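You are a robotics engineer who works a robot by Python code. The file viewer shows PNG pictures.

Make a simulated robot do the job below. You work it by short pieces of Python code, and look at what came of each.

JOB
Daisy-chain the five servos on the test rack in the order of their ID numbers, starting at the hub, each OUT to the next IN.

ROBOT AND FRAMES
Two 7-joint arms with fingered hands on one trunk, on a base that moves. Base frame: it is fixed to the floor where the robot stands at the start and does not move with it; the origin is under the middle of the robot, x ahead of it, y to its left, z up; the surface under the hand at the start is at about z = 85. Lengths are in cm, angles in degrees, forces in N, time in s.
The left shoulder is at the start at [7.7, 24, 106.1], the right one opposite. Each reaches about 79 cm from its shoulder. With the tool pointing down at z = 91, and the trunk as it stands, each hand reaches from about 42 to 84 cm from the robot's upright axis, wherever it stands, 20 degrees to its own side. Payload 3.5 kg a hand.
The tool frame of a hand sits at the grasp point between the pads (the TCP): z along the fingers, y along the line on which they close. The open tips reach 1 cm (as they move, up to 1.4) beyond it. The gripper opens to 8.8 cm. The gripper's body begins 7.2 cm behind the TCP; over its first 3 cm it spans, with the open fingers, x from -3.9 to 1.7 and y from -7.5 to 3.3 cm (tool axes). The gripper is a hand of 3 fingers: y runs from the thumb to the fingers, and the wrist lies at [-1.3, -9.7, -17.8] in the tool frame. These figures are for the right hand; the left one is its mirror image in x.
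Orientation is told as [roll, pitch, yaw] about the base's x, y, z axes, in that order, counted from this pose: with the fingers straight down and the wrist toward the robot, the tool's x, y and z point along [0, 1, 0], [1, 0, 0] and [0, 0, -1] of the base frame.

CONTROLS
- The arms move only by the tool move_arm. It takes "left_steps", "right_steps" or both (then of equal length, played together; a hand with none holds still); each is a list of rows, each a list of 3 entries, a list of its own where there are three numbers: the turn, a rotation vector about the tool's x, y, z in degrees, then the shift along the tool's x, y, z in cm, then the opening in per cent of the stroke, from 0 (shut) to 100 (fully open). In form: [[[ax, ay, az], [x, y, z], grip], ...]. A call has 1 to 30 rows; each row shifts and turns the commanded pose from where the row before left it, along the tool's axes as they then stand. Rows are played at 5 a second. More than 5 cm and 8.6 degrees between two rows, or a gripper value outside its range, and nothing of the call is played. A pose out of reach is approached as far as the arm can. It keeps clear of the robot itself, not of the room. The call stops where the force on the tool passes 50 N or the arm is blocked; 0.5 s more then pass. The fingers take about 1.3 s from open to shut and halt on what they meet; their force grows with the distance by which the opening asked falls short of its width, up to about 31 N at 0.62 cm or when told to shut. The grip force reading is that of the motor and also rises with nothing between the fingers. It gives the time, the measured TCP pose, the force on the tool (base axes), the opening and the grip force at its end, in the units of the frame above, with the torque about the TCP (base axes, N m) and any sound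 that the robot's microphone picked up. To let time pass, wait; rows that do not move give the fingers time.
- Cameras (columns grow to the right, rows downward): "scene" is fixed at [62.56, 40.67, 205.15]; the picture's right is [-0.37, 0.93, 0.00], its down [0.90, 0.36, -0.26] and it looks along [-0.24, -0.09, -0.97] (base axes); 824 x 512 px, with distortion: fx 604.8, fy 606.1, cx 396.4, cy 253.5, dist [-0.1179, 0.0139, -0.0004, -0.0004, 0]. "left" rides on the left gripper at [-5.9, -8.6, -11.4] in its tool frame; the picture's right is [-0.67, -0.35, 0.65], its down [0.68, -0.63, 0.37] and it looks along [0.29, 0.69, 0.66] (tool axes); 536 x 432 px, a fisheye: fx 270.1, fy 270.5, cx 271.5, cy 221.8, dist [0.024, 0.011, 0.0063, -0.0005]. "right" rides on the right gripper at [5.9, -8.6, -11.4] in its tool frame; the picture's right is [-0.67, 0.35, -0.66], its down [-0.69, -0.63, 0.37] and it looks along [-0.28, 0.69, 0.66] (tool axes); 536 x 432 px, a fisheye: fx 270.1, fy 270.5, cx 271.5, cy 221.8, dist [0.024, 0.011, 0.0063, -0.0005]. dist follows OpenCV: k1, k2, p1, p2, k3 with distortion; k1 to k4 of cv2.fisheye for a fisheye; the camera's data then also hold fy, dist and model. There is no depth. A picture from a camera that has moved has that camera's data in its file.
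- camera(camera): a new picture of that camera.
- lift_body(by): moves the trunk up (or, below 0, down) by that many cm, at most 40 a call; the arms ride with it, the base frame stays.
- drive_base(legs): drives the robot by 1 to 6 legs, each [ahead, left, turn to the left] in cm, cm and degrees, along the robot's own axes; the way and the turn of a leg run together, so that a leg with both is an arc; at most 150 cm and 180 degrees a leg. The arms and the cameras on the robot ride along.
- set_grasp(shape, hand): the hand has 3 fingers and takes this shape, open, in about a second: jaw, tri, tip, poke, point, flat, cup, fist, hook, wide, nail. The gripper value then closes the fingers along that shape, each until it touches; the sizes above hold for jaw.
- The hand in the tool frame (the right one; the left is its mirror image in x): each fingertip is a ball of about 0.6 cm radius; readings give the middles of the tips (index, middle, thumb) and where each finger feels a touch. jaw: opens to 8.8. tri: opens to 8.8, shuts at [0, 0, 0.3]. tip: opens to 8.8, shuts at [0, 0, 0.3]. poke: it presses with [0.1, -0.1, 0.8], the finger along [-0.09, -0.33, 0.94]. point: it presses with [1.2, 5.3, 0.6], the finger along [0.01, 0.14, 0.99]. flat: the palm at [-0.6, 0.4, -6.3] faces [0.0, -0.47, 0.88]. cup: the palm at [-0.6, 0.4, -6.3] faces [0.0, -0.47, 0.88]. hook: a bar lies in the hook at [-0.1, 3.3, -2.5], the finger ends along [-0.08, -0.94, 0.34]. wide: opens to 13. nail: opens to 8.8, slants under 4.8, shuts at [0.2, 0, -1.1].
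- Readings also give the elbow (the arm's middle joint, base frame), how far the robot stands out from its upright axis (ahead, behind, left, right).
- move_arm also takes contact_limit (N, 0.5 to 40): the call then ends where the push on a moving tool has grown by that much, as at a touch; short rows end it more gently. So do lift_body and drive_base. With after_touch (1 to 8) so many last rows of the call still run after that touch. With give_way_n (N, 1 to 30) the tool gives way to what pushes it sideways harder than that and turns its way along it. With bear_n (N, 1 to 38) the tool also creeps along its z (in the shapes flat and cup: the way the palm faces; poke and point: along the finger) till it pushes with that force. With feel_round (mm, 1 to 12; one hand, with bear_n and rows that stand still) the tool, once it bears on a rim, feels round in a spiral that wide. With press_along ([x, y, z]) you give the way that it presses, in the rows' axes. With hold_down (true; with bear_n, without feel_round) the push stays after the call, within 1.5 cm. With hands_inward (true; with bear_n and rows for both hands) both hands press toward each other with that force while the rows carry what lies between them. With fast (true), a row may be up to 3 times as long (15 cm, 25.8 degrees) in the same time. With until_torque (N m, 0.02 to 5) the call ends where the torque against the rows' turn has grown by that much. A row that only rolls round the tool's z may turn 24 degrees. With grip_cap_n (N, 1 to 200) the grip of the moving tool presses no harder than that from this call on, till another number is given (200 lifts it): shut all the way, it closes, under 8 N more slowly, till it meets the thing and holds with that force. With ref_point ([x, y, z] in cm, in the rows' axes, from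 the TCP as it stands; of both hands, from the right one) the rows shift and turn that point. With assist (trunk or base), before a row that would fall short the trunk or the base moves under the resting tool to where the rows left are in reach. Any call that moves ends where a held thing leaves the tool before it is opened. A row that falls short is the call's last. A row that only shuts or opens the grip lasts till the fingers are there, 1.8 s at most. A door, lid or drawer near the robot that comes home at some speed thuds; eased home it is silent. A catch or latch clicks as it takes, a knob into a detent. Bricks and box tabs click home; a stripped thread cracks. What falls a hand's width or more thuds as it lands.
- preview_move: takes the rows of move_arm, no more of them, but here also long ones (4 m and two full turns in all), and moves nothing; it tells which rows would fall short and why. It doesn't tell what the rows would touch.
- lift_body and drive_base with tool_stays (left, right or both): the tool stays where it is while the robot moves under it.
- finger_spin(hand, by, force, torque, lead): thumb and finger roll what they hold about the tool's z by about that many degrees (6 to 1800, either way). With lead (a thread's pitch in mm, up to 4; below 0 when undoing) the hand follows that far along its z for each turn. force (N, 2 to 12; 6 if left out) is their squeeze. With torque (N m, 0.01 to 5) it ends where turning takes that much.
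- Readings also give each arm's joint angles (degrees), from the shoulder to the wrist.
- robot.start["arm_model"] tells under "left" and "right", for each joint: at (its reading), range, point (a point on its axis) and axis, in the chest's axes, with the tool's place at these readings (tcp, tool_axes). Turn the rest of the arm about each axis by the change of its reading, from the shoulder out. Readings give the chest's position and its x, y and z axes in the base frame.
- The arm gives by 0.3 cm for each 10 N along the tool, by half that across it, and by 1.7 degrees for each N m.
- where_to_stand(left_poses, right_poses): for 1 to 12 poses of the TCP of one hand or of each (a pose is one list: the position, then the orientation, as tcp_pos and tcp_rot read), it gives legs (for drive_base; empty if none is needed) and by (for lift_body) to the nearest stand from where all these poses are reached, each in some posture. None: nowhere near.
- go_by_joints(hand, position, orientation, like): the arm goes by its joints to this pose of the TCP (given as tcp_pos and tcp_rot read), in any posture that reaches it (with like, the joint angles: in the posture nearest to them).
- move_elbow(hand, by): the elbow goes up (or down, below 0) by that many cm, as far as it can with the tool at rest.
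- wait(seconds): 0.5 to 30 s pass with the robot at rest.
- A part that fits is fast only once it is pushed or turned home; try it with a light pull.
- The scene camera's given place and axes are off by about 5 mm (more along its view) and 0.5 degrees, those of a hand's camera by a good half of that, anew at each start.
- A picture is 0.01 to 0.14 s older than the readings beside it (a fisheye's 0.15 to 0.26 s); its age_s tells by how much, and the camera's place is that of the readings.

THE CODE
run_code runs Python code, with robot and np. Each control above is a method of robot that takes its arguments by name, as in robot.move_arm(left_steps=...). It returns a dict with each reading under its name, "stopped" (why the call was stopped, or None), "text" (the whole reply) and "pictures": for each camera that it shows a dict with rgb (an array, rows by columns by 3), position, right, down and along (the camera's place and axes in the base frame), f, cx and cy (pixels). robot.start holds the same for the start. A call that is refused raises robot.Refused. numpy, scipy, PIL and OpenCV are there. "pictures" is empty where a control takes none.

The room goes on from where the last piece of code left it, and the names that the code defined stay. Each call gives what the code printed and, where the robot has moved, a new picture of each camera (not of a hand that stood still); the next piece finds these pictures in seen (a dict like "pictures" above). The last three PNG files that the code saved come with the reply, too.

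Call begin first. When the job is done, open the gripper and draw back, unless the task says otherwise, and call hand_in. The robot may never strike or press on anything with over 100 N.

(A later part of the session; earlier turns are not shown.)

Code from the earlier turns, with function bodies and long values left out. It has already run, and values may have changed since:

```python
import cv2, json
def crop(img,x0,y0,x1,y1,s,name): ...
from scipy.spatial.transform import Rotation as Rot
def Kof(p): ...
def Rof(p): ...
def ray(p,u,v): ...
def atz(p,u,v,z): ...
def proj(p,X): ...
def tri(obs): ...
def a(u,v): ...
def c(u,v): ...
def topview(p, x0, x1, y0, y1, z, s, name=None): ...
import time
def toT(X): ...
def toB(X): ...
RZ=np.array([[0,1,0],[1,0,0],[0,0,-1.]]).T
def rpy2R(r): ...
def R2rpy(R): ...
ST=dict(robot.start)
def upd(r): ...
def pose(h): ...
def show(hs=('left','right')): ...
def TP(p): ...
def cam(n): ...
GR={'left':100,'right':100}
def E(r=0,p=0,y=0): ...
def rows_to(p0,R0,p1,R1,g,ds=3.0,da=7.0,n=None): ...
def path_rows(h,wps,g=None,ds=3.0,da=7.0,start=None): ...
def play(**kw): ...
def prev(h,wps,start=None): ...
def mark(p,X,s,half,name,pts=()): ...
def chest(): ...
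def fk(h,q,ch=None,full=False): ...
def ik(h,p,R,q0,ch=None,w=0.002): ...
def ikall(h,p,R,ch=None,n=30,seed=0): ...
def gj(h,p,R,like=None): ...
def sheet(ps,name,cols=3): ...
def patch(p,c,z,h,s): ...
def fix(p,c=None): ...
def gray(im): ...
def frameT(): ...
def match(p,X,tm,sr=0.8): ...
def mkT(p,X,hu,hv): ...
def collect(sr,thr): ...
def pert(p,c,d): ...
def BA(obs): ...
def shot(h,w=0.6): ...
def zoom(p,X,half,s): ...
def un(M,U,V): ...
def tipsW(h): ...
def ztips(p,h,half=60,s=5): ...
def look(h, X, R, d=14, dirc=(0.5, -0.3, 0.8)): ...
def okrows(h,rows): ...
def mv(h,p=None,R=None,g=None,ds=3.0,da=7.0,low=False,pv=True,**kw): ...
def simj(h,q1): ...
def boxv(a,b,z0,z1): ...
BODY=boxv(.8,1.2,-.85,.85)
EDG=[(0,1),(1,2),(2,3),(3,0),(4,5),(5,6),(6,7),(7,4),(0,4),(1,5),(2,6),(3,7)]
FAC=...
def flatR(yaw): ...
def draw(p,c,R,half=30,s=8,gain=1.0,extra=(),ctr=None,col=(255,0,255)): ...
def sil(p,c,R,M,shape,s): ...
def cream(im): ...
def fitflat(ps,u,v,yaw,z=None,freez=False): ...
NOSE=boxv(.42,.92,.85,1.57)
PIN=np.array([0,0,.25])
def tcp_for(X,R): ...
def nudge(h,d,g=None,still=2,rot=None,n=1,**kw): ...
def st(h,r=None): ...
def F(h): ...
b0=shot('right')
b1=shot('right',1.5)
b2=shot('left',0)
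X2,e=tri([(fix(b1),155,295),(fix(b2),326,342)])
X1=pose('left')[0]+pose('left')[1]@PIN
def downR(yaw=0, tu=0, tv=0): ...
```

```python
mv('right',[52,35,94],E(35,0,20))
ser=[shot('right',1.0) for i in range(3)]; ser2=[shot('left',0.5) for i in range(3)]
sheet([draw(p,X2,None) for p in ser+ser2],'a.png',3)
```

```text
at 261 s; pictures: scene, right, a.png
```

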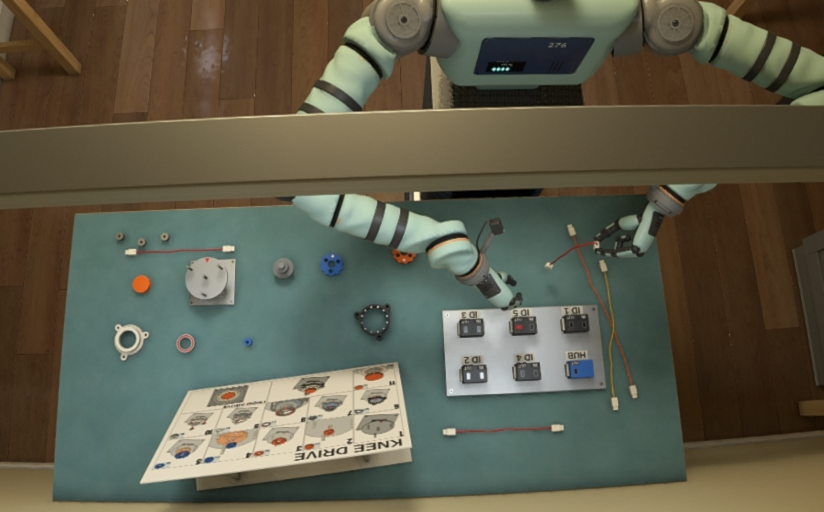

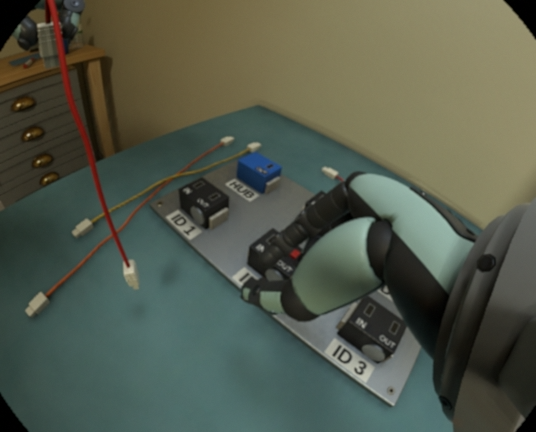

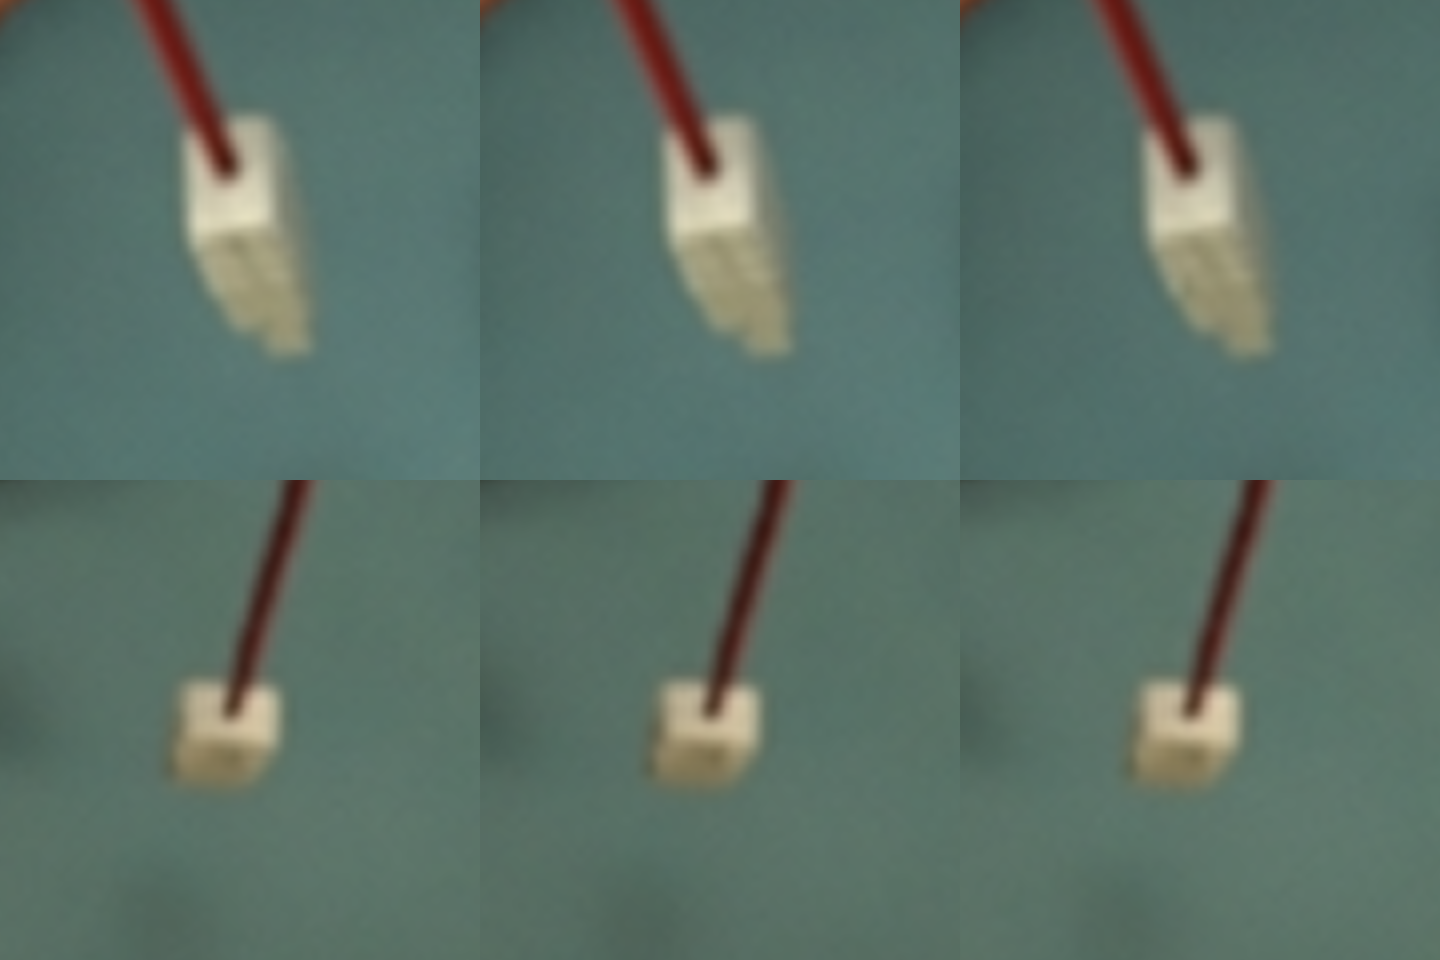

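```python
from scipy.ndimage import map_coordinates
def prep(p,c,s=3):
    p=fix(p); half=int(3.0/np.linalg.norm(p['position']-c)*p['f'])+3
    im,M=zoom(p,c,half,s); return p,M,im,s
def fitsil(ps,c,R,it=16,prior=0.0):
    dat=[(p,M,cream(im),s) for p,M,im,s in (prep(p,c) for p in ps)]
    def ps_(x): return c+x[:3],Rot.from_rotvec(x[3:]*1.0).as_matrix()@R
    def f(x):
        a,B=ps_(x); return np.concatenate([(sil(p,a,B,M,m.shape,s)-m).ravel() for p,M,m,s in dat])
    x=np.zeros(6)
    for i in range(it):
        r=f(x); st_=0.12 if i<it//2 else 0.04
        J=np.stack([(f(x+st_*e)-f(x-st_*e))/2/st_ for e in np.eye(6)],1)
        x=x-np.linalg.solve(J.T@J+5*np.eye(6),J.T@r)
    return (*ps_(x),float((f(x)**2).sum()))
# edge samples
def _samples():
    P=[];Dn=[];FN=[]
    for bi,B in enumerate((BODY,NOSE)):
        for a,b in EDG:
            if bi==1 and a<4 and b<4: continue
            L=np.linalg.norm(B[b]-B[a]); n=max(2,int(L/0.1))
            ns=[nn for f,nn in FAC if a in f and b in f]
            for t in (np.arange(n)+.5)/n:
                P.append(B[a]+(B[b]-B[a])*t); Dn.append((B[b]-B[a])/L); FN.append(ns)
    return np.array(P),np.array(Dn),np.array(FN,float)
SP,SD,SN=_samples()
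def hit(o,P,B):
    lo,hi=B.min(0)+.01,B.max(0)-.01; d=o-P; d=np.where(abs(d)<1e-9,1e-9,d)
    t1=(lo-P)/d;t2=(hi-P)/d; a=np.minimum(t1,t2).max(1); b=np.maximum(t1,t2).min(1)
    return (a<b)&(b>0)
def edgedat(p,c):
    p,M,im,s=prep(p,c,4); f=np.sqrt(im.astype(np.float32)+8); f=cv2.GaussianBlur(f,(0,0),1.5)
    gx=cv2.Sobel(f,cv2.CV_32F,1,0)/8*s; gy=cv2.Sobel(f,cv2.CV_32F,0,1)/8*s
    g=im.astype(np.float32)+4; r,gg,b=g[...,0],g[...,1],g[...,2]
    pl=np.clip((r/gg-0.93)/0.05,0,1)*np.clip((1.32-r/gg)/0.08,0,1)*np.clip((r-45)/25,0,1)*np.clip((gg/b-1.03)/0.05,0,1)*np.clip((1.6-gg/b)/0.1,0,1)
    return p,M,s,gx,gy,cv2.GaussianBlur(pl,(0,0),2)
def escore(d,c,R):
    p,M,s,gx,gy,pl=d; o=R.T@(p['position']-c)
    fv=np.einsum('ijk,ik->ij',SN,o-SP)>0
    vis=fv.any(1)&~hit(o,SP,BODY)&~hit(o,SP,NOSE)
    P=SP[vis]; a=proj(p,c+P@R.T)*s+M[:,2]; t=proj(p,c+(P+SD[vis]*.1)@R.T)*s+M[:,2]-a
    L=np.linalg.norm(t,axis=1); n=np.stack([-t[:,1],t[:,0]],1)/L[:,None]
    ax=a.astype(np.float32)[None]; samp=lambda im,q: cv2.remap(im,q[...,0],q[...,1],cv2.INTER_LINEAR)[0]
    g=np.linalg.norm(samp(gx,ax)*n[:,:1]+samp(gy,ax)*n[:,1:],axis=1)
    p1=samp(pl,(ax+n*1.5*s).astype(np.float32)); p2=samp(pl,(ax-n*1.5*s).astype(np.float32))
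    return (np.sqrt(g+.05)-.45)@(L/s*np.maximum(p1,p2))
def fitedge(ps,c,R,sp=0.15,sr=8,rel=False,iters=22,pop=70,seed=0,wp=0.3):
    # rel: (c,R) given in the tool frame of the hand p['tools'][rel]
    def W(p,a,B):
        if not rel: return a,B
        t,Q=p['tools'][rel]; return t+Q@a,Q@B
    dat=[(edgedat(p,W(p,c,R)[0]),p) for p in ps]
    sg=np.array([sp]*3+[np.radians(sr)]*3); rng=np.random.default_rng(seed)
    def mk(x): return c+x[:3],Rot.from_rotvec(x[3:]).as_matrix()@R
    def sc(x):
        a,B=mk(x); return sum(escore(d,*W(p,a,B)) for d,p in dat)-wp*((x/sg)**2).sum()
    mu=np.zeros(6); C=np.diag(sg**2)
    for i in range(iters):
        X=rng.multivariate_normal(mu,C,pop); S=np.array([sc(x) for x in X]); el=X[np.argsort(-S)[:12]]
        C=0.5*C+0.5*((el-mu).T@(el-mu))/12+np.diag((sg*0.01)**2); mu=el.mean(0)
    return (*mk(mu),sc(mu))
def shot(h,w=0.6):
    if w: upd(robot.wait(seconds=w))
    p=cam(h); p['tool']=pose(h) if h!='scene' else None; p['hand']=h; p['tools']={k:pose(k) for k in('left','right')}; return p
def ang(R): return Rot.from_matrix(R@RZ.T).as_euler('xyz',degrees=True)
t0=time.time()
ps=[b1,ser[2],ser2[2]]
c2,R2,e=fitsil(ps,X2,downR(70)); print(c2,ang(R2),e,time.time()-t0)
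c3,R3,e=fitedge(ps,c2,R2); print(c3,ang(R3),e,time.time()-t0)
sheet([draw(p,c2,R2) for p in ps]+[draw(p,c3,R3) for p in ps],'a.png',3)
```

```text
[46.86 42.83 90.51] [ 0.89 -1.41 62.63] 3852.254150390625 0.5641231536865234
[46.79 42.82 90.36] [ 5.13  3.91 66.15] 150.8646977370219 4.045660018920898
at 261 s; pictures: a.png
```

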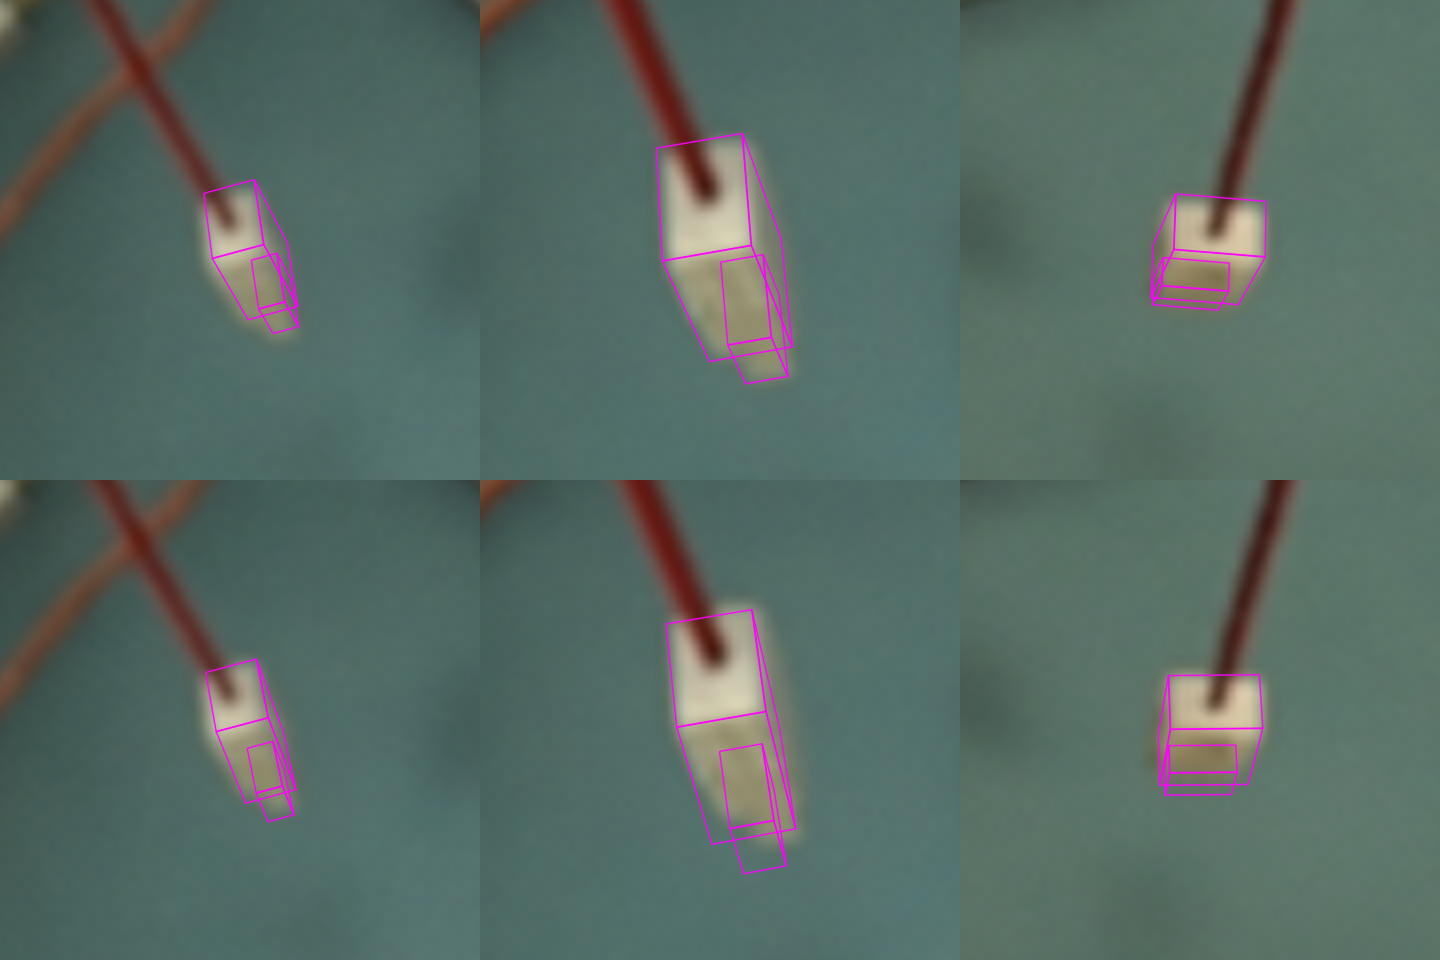

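```python
mv('right',[52,30,98],E(30,0,20),g=35)
mv('left',[50,47,110],E(-45,0,-38),ds=1,da=3); st('left')
def hang_guess(h,crel): t,Q=pose(h); return t+Q@crel[0],Q@crel[1]
t,Q=ser2[2]['tool']; rel=(Q.T@(c2-t),Q.T@R2)
cg,Rg=hang_guess('left',rel); print(cg,ang(Rg))
b1=shot('right',2.5); b2=shot('left',0)
mv('right',cg+[4,-6,1],E(30,0,25)); b3=shot('right')
ps=[b1,b2,b3]
c2,R2,e=fitsil(ps,cg,Rg); print(c2,ang(R2),e)
sheet([draw(p,c2,R2) for p in ps],'a.png',3)
```

```text
[ 50.12  46.88 110.14] [-44.8  -0.3 -37.9] F [ 0.5   0.65 -0.3 ] open 0.6 g 6.8 tips [ 0.03  1.02  0.4  -0.04 -1.01  0.21] ['left_touch: [[-0.03, 0.57, 0.34], -, [0.03, -0.46, 0.26]]']
[46.98 42.51 94.66] [ 0.37 -1.91 24.44]
[47.02 43.11 94.26] [-0.66 -2.83 58.02] 17463.671875
at 270 s; pictures: scene, right, left, a.png
```

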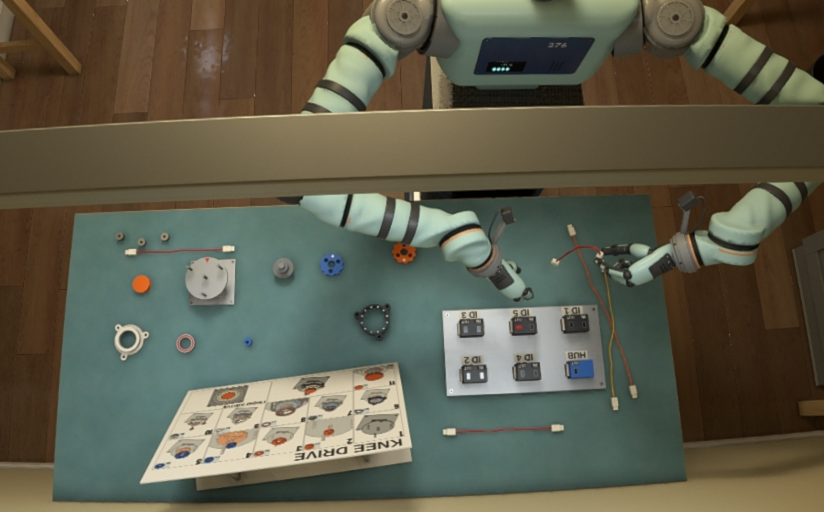

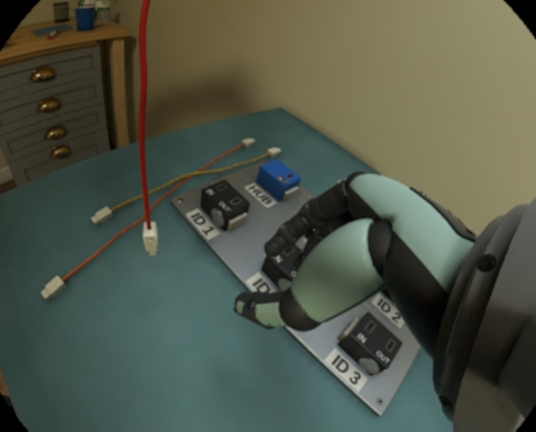

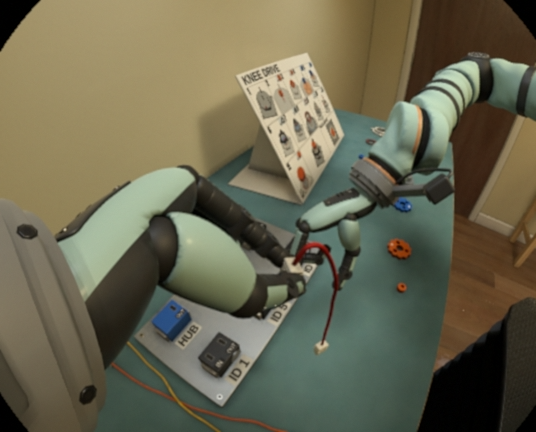

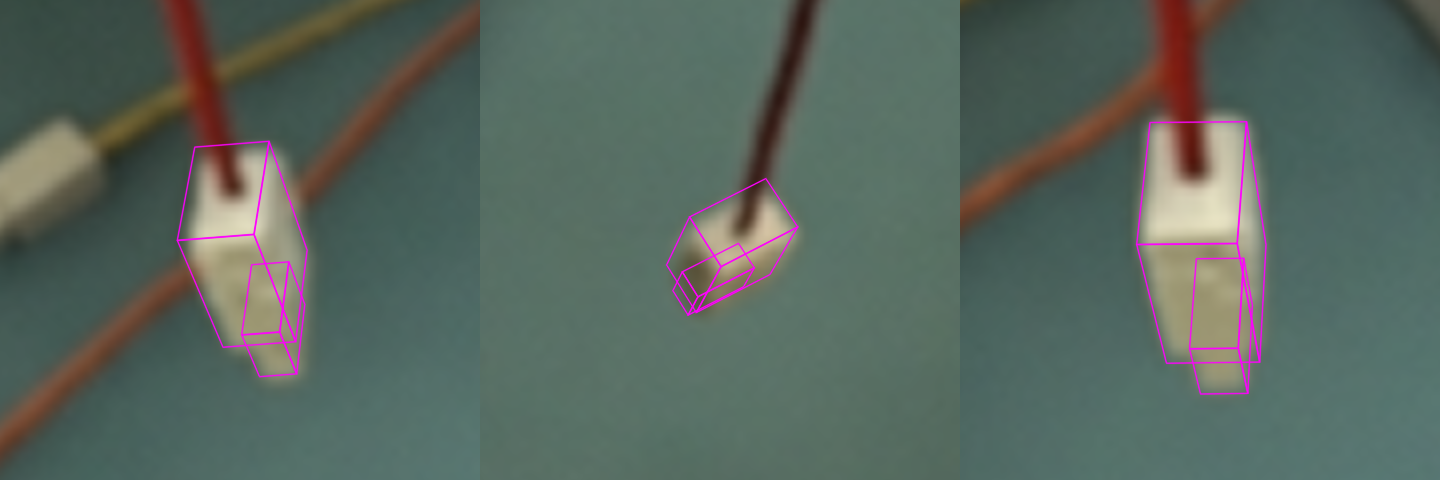

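```python
def leanR(Rplug,th): return Rplug@Rot.from_rotvec([0,np.radians(th),0]).as_matrix()
print(R2rpy(leanR(downR(0),30)))
Rg=leanR(downR(58),30)
side=downR(58)[:,0]  # thickness axis (+v at yaw 0)
G=c2+[0,0,0.15]
mv('right',tcp_for(G-4*side,Rg),Rg,g=35); b1=shot('right'); b2=shot('left',0)
c2,R2,e=fitsil([b1,b2,b3],c2,R2); print(c2,ang(R2),e); print(ST['right_joint angles'])
sheet([draw(p,c2,R2) for p in [b1,b2,b3]],'a.png',3)
```

```text
[30.  0.  0.]
[46.96 43.03 94.38] [ 0.7  -3.39 60.65] 16858.23046875
[77.8, 40.6, -79.0, 91.3, 121.3, -44.5, 14.6]
at 272 s; pictures: scene, right, a.png
```

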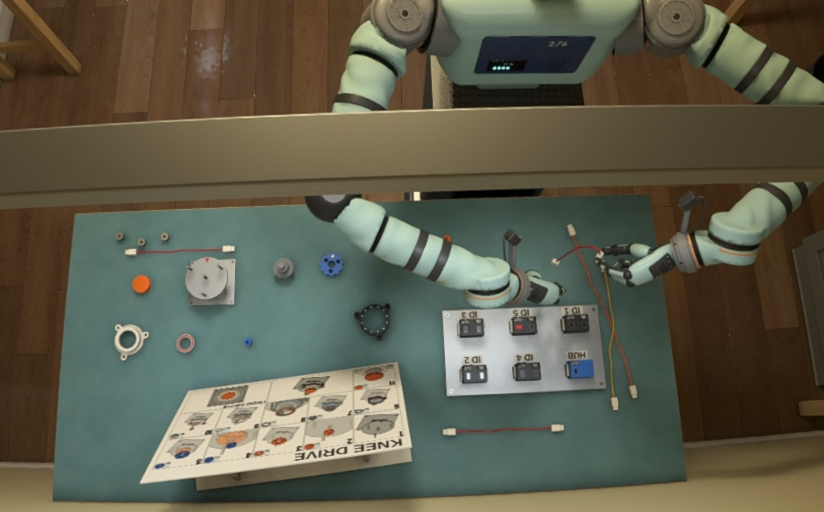

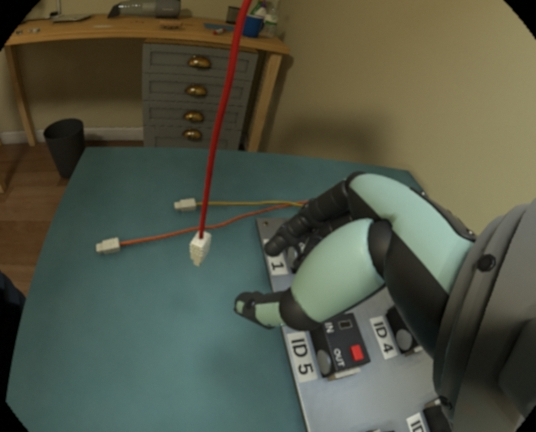

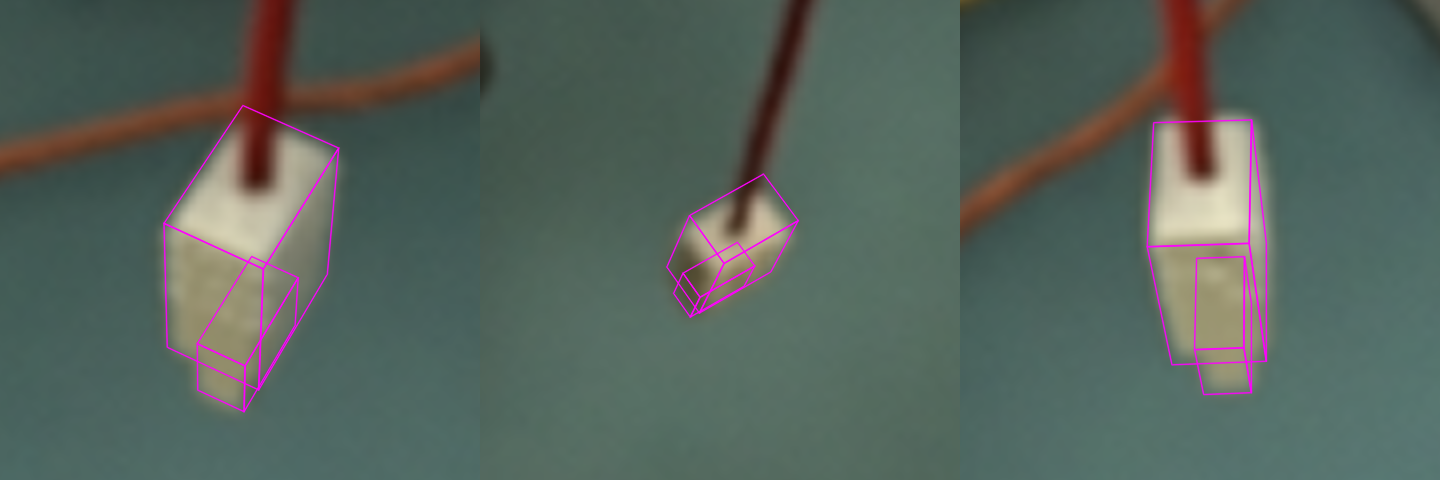

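```python
PIN=np.array([0,0,.31])
Rg=leanR(R2,30); G=c2-0.12*R2[:,2]
mv('right',tcp_for(G,Rg),Rg,g=30,ds=1)
nudge('right',[0,0,0],g=20,still=1); st('right')
b1=shot('right'); b2=shot('left',0)
def tl(h): 
    return [tipsW(h)[[0,2]]]
sheet([draw(p,c2,R2,gain=1.4,extra=tl('right')) for p in [b1,b2]],'a.png',2)
```

```text
[47.03 42.76 94.84] [30.7 -3.6 60.8] F [0.06 0.09 0.07] open 1.74 g 0.1 tips [ 0.01  1.48  0.41  0.   -1.65  0.28] ['left_touch: [[0.03, 0.61, 0.39], -, [-0.01, -0.53, 0.32]]']
at 275 s; pictures: scene, right, a.png
```

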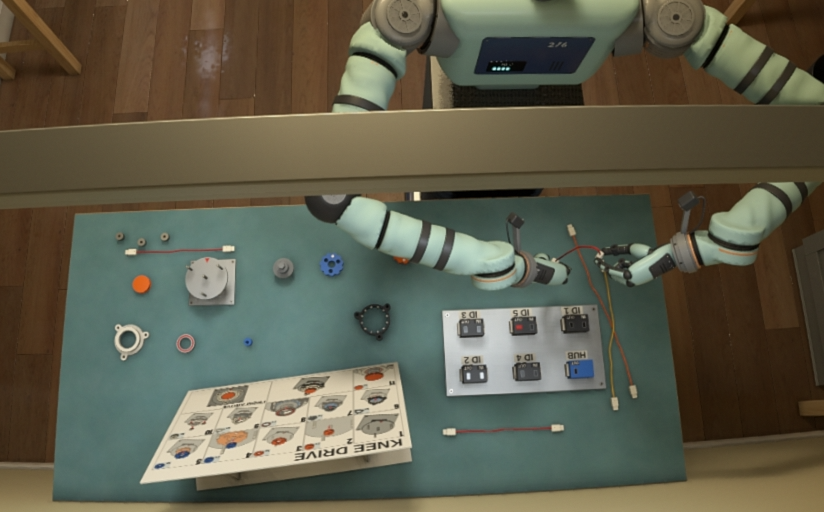

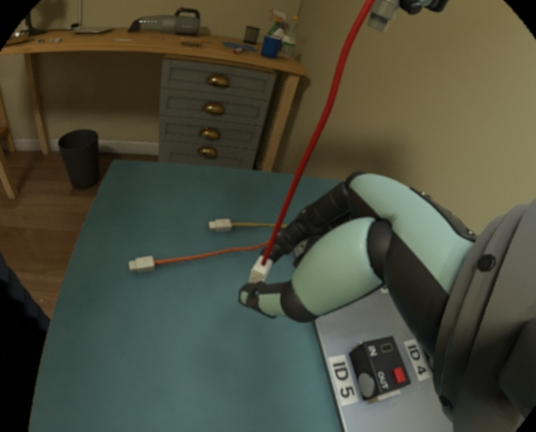

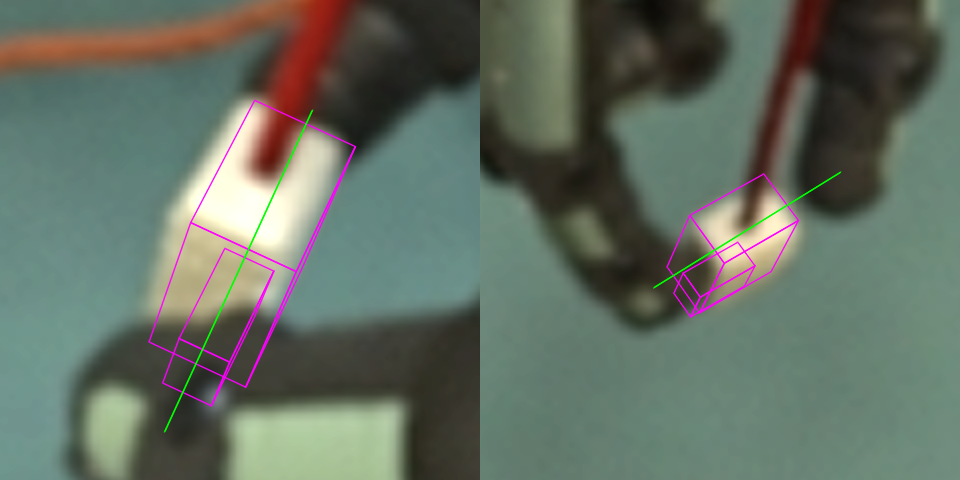

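```python
nudge('right',0.2*R2[:,0],still=2); st('right')
b1=shot('right'); b2=shot('left',0)
im=[draw(p,c2,R2,gain=1.4,extra=tl('right')) for p in [b1,b2]]
nudge('right',[0,0,0],g=0,still=3,grip_cap_n=5); st('right')
nudge('right',[0,0,0],g=0,still=3,grip_cap_n=20); st('right')
b1=shot('right'); b2=shot('left',0)
sheet(im+[draw(p,c2,R2,gain=1.4,extra=tl('right')) for p in [b1,b2]],'a.png',2)
```

```text
[46.75 42.9  94.8 ] [30.7 -3.6 60.8] F [-0.25 -0.07  0.05] open 1.56 g 0.0 tips [ 0.01  1.48  0.41  0.   -1.65  0.28] ['left_touch: [[-0.04, 0.58, 0.4], -, [0.03, -0.51, 0.33]]']
[46.76 42.9  94.8 ] [30.7 -3.6 60.8] F [-0.11 -0.07  0.12] open 0.41 g 4.9 tips [ 0.1   0.88  0.35  0.05 -1.07  0.26] ['left_touch: [[-0.03, 0.59, 0.41], -, [0.0, -0.5, 0.32]]', 'right_touch: [[0.1, 0.54, 0.48], -, [-0.04, -0.67, 0.32]]']
[46.76 42.9  94.79] [30.7 -3.6 60.8] F [-0.03  0.16 -0.09] open 0.44 g 20.0 tips [ 0.15  0.8   0.43 -0.02 -1.    0.22] ['left_touch: [[0.05, 0.62, 0.37], -, [-0.1, -0.53, 0.3]]', 'right_touch: [[0.14, 0.53, 0.29], -, [0.0, -0.61, 0.25]]']
at 279 s; pictures: scene, right, a.png
```

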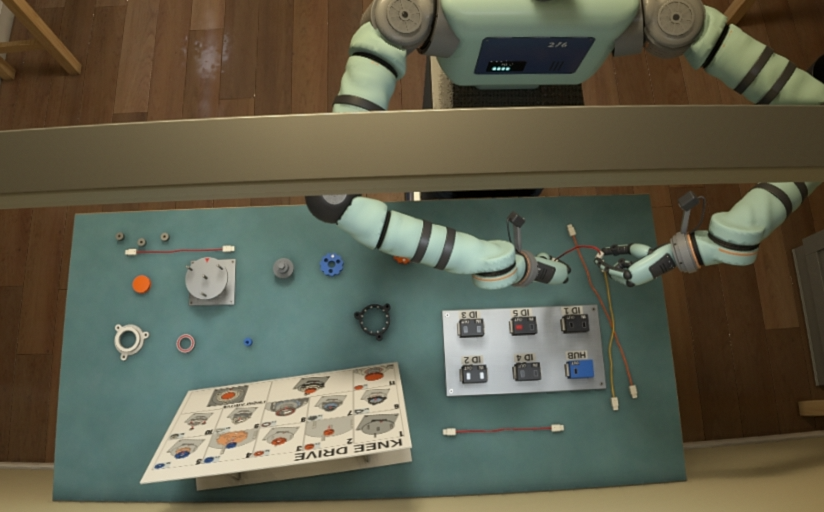

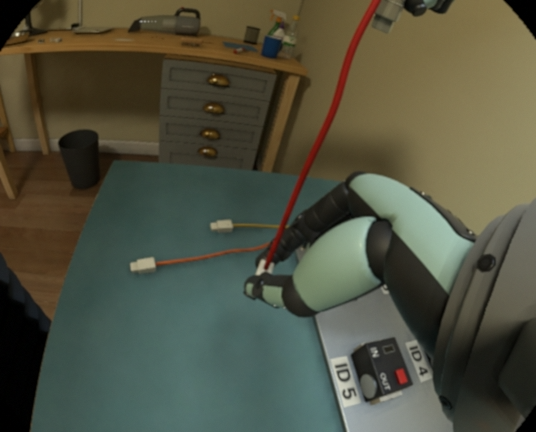

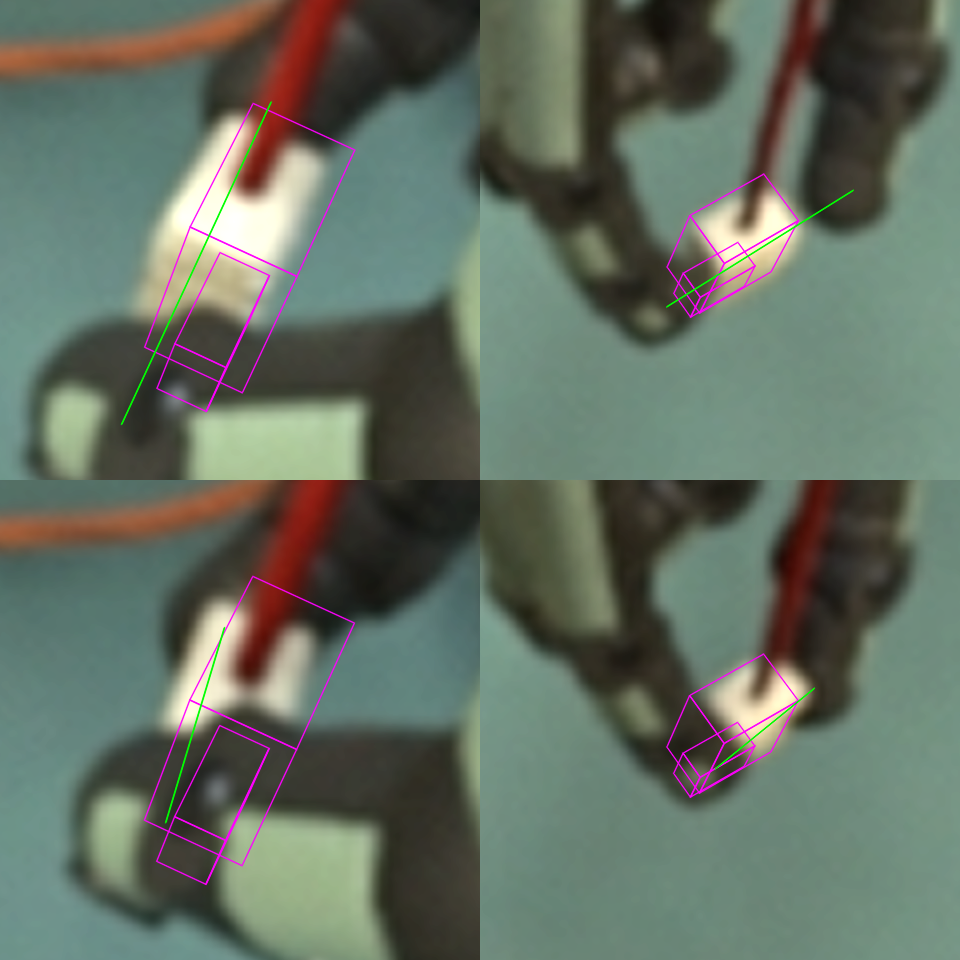

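```python
def mv2(pl,Rl,pr,Rr,ds=1.5,da=4,low=False,**kw):
    (a,A),(b,B)=pose('left'),pose('right')
    pl=a if pl is None else np.array(pl,float); pr=b if pr is None else np.array(pr,float)
    Rl=A if Rl is None else Rl; Rr=B if Rr is None else Rr
    for p in (pl,pr):
        onrack=52<p[0]<73 and 20<p[1]<56
        if not low and p[2]<(92.5 if onrack else 87): raise RuntimeError(f'guard {p}')
    n=min(30,max(len(rows_to(a,A,pl,Rl,0,ds,da)),len(rows_to(b,B,pr,Rr,0,ds,da))))
    L=rows_to(a,A,pl,Rl,GR['left'],n=n); Rw=rows_to(b,B,pr,Rr,GR['right'],n=n)
    t=robot.preview_move(left_steps=L,right_steps=Rw)['text']
    if not t.startswith('every row'): raise RuntimeError(t.split('\n')[0])
    r=play(left_steps=L,right_steps=Rw,**kw)
    if r['stopped']: raise RuntimeError(r['stopped'])
    e=[np.linalg.norm(pose('left')[0]-pl),np.linalg.norm(pose('right')[0]-pr)]
    if max(e)>0.6: raise RuntimeError(f'short {e}')
HELD={}
t,Q=pose('right'); HELD['right']=(Q.T@(c2+0.15*R2[:,0]-t),Q.T@R2)
mv2([50,50,104],E(-45,0,-10),[48,39,100],E(30,0,15))
mv2([49,48,96],E(-45,0,0),[49,40,109],E(30,0,0)); st('left'); st('right')
```

```text
[48.82 48.02 96.05] [-45.3   0.1  -0.1] F [-1.12 -0.06  0.4 ] open 0.68 g 6.9 tips [-0.04  0.89  0.26  0.04 -0.99  0.21] ['left_touch: [[-0.16, 0.57, 0.33], -, [0.05, -0.69, 0.32]]', 'right_touch: [[0.11, 0.49, 0.32], -, [0.13, -0.72, 0.26]]']
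[ 49.01  40.04 108.94] [30.1  0.   0.2] F [-0.04 -0.09  0.4 ] open 0.44 g 19.7 tips [ 0.15  0.8   0.43  0.15 -1.1   0.25] ['left_touch: [[-0.16, 0.57, 0.33], -, [0.05, -0.69, 0.32]]', 'right_touch: [[0.11, 0.49, 0.32], -, [0.13, -0.72, 0.26]]']
at 285 s; pictures: scene, right, left
```

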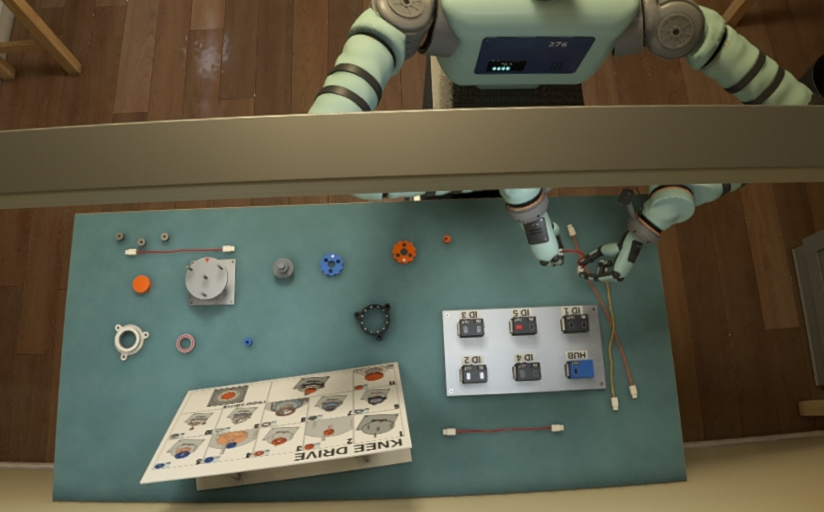

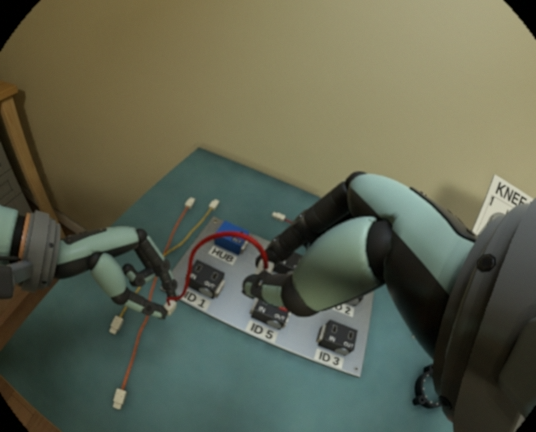

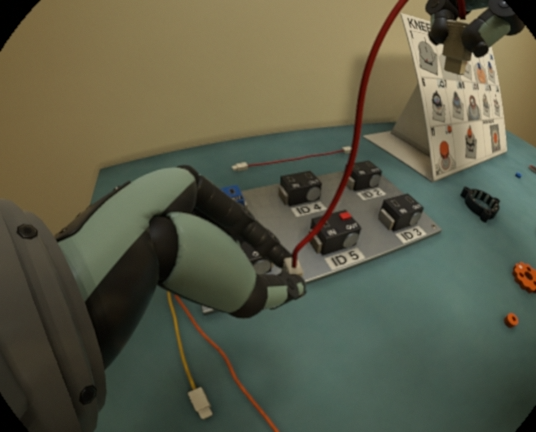

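```python
mv('right',[49,40,110],ds=1)
mv('left',[49,45.8,95],ds=1)
nudge('left',[0,0,0],g=32,still=2)
mv('left',[50,50.5,95],ds=1.5)
b2=shot('left',2); b1=shot('right',0)
cg=np.array([49,45.3,94.3])
sheet([draw(p,cg,downR(),half=40,s=6) for p in [b1,b2]],'a.png',2)
```

```text
at 293 s; pictures: scene, right, left, a.png
```

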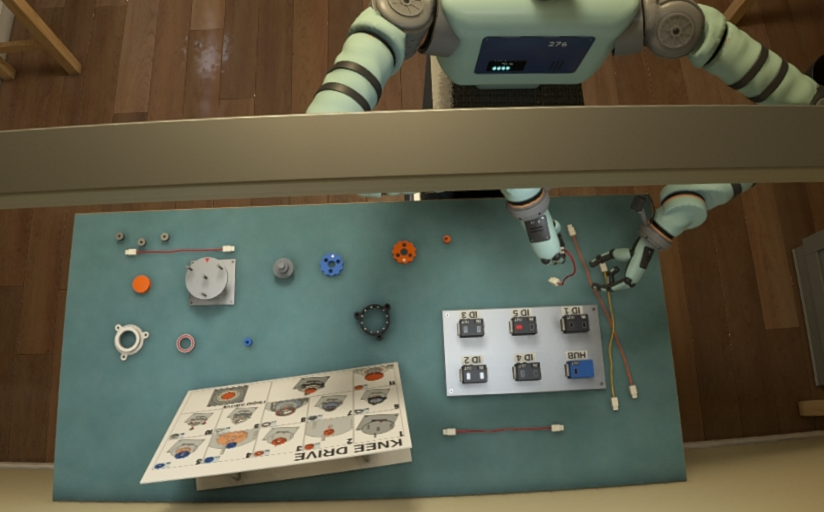

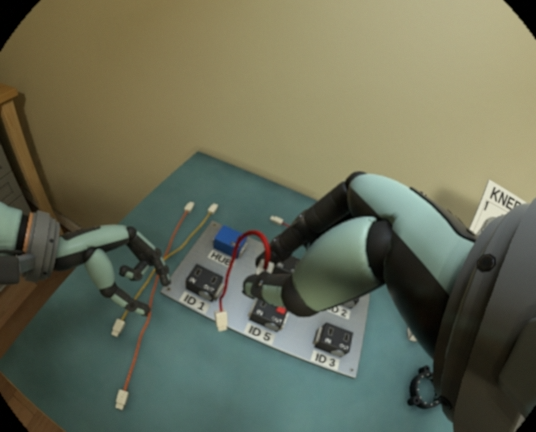

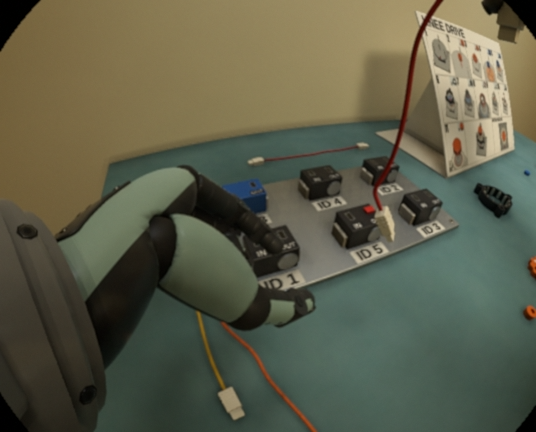

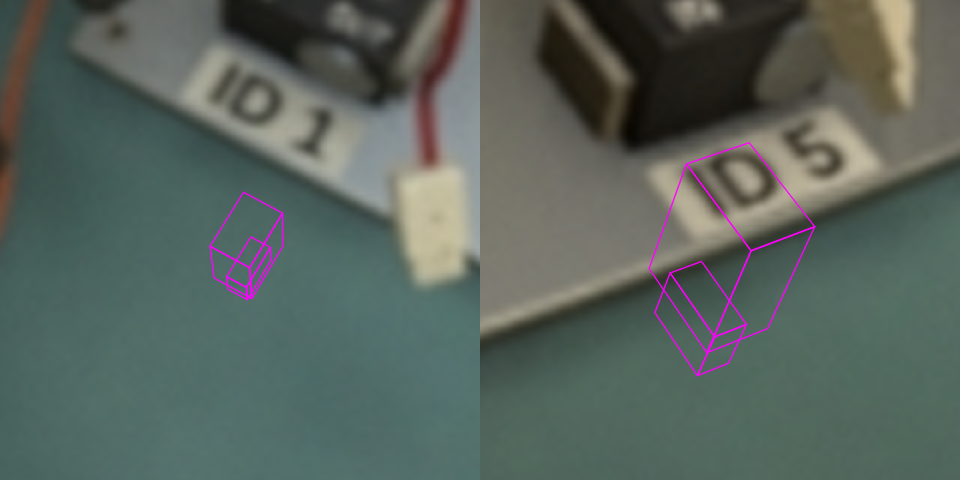

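```python
X2,e=tri([(fix(b1),222,321),(fix(b2),386,222)]); print(X2,e)
mv2([49,50,97],E(-30,0,0),[45,40,108],None,ds=1)
b2=shot('left',2); b1=shot('right',0)
cg=X2+[-4,0,-2]
best=None
for yw in (0,45,90,135):
    o=fitsil([b1,b2],cg,downR(0,-40,0)@Rot.from_euler('z',yw,degrees=True).as_matrix()); print(o[0],ang(o[1]),o[2])
    if best is None or o[2]<best[2]: best=o
c2,R2,_=best
sheet([draw(p,c2,R2) for p in [b1,b2]],'a.png',2)
```

```text
[50.8  42.33 95.34] [array([ 0.1, -0.8]), array([0.8, 0.9])]
[47.95 41.03 93.23] [ -9.05 -11.02 -16.03] 11101.109375
[48.02 41.03 93.33] [-10.38  -2.36 -10.74] 10454.4951171875
[47.92 41.04 93.27] [ -7.59 -14.16 -23.06] 11311.521484375
[47.93 40.98 93.05] [ -4.04 -20.99 -29.63] 11819.0234375
at 297 s; pictures: scene, right, left, a.png
```

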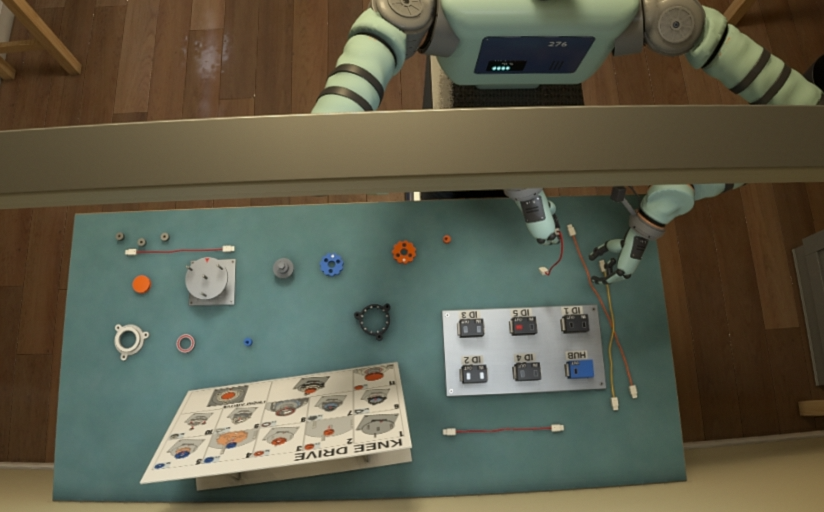

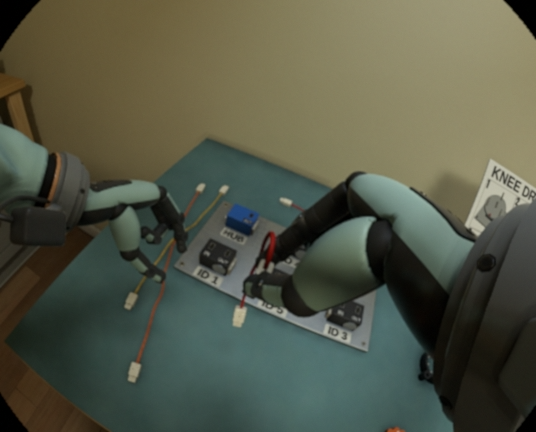

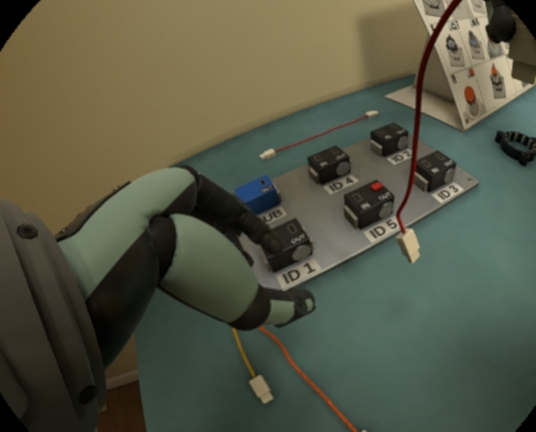

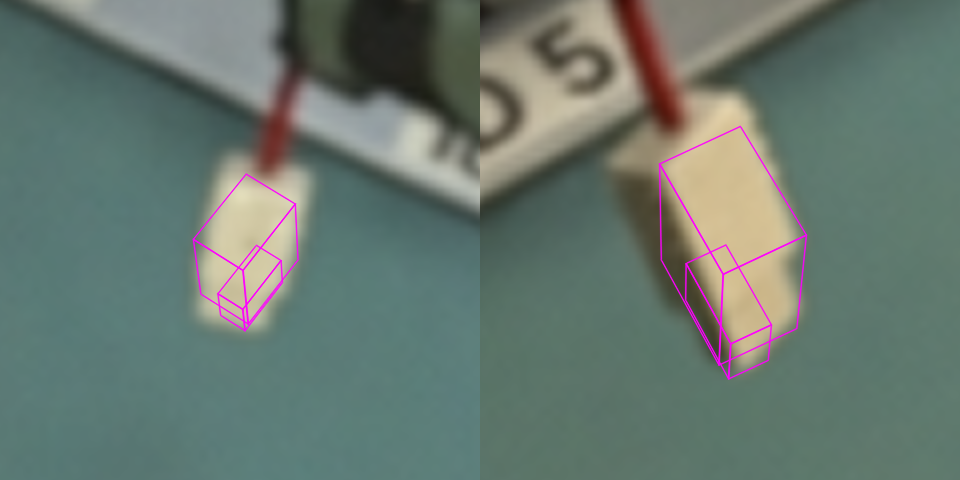

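```python
def unz(p,c,U,Vv,half=30,s=8):
    M=zoom(fix(p),c,half,s)[1]; return (fix(p),*un(M,U%(2*half*s),Vv%(2*half*s)))
def axisR(z,roll):
    z=z/np.linalg.norm(z); a=np.array([0,1.,0]) if abs(z[1])<.9 else np.array([1.,0,0])
    x=a-z*(a@z); x/=np.linalg.norm(x); return np.array([x,np.cross(z,x),z]).T@Rot.from_euler('z',roll,degrees=True).as_matrix()
def fitaxis(ps,back,tip):
    z=(tip-back)/np.linalg.norm(tip-back); c=(back+tip)/2-0.36*z; res=[fitsil(ps,c,axisR(z,r),it=12) for r in (0,45,90,135)]
    res.sort(key=lambda o:o[2]); print([round(o[2]) for o in res]); return res[0][:2]
bk,e=tri([unz(b1,c2,268,172),unz(b2,c2,675,128)]); tp,e2=tri([unz(b1,c2,232,328),unz(b2,c2,768,350)]); print(bk,tp,e,e2,np.linalg.norm(bk-tp))
c2,R2=fitaxis([b1,b2],bk,tp); print(c2,R2)
sheet([draw(p,c2,R2) for p in [b1,b2]],'a.png',2)
```

```text
[48.8  41.2  94.27] [47.4  40.78 92.19] [array([ 0.1, -0.2]), array([0.1, 0.3])] [array([ 0.2, -0.5]), array([0.4, 0.7])] 2.542635532590769
[21083, 21084, 21119, 21676]
[48.54 41.12 93.82] [[ 0.69 -0.01 -0.72]
 [-0.11 -0.99 -0.08]
 [-0.71  0.13 -0.69]]
at 297 s; pictures: a.png
```

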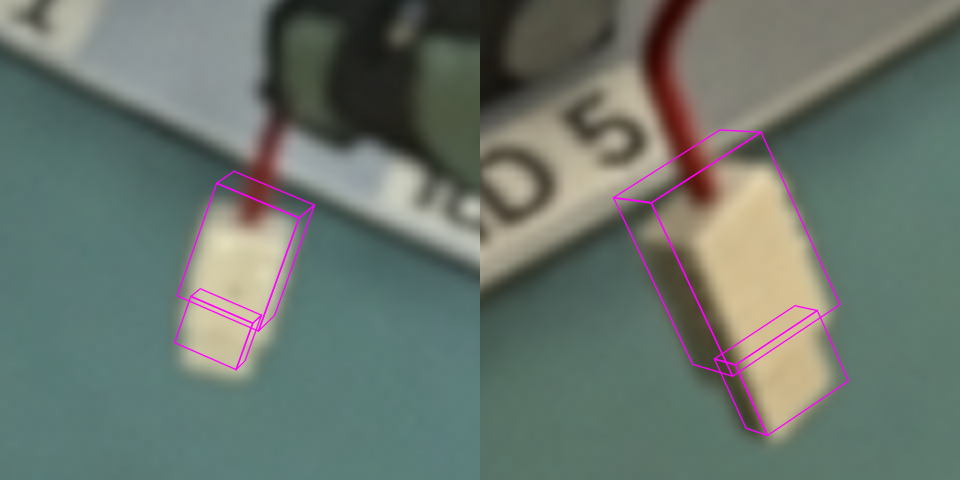

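```python
mv2([49,52,97],E(-15,0,-30),[42.5,40,105.5],None,ds=0.7)
b2=shot('left',3); b1=shot('right',0)
b4=shot('left',3)
cg=c2+[-2.7,0,-2.9]
sheet([draw(p,cg,None,40,6) for p in [b1,b2,b4]],'a.png',3)
```

```text
at 306 s; pictures: scene, right, left, a.png
```

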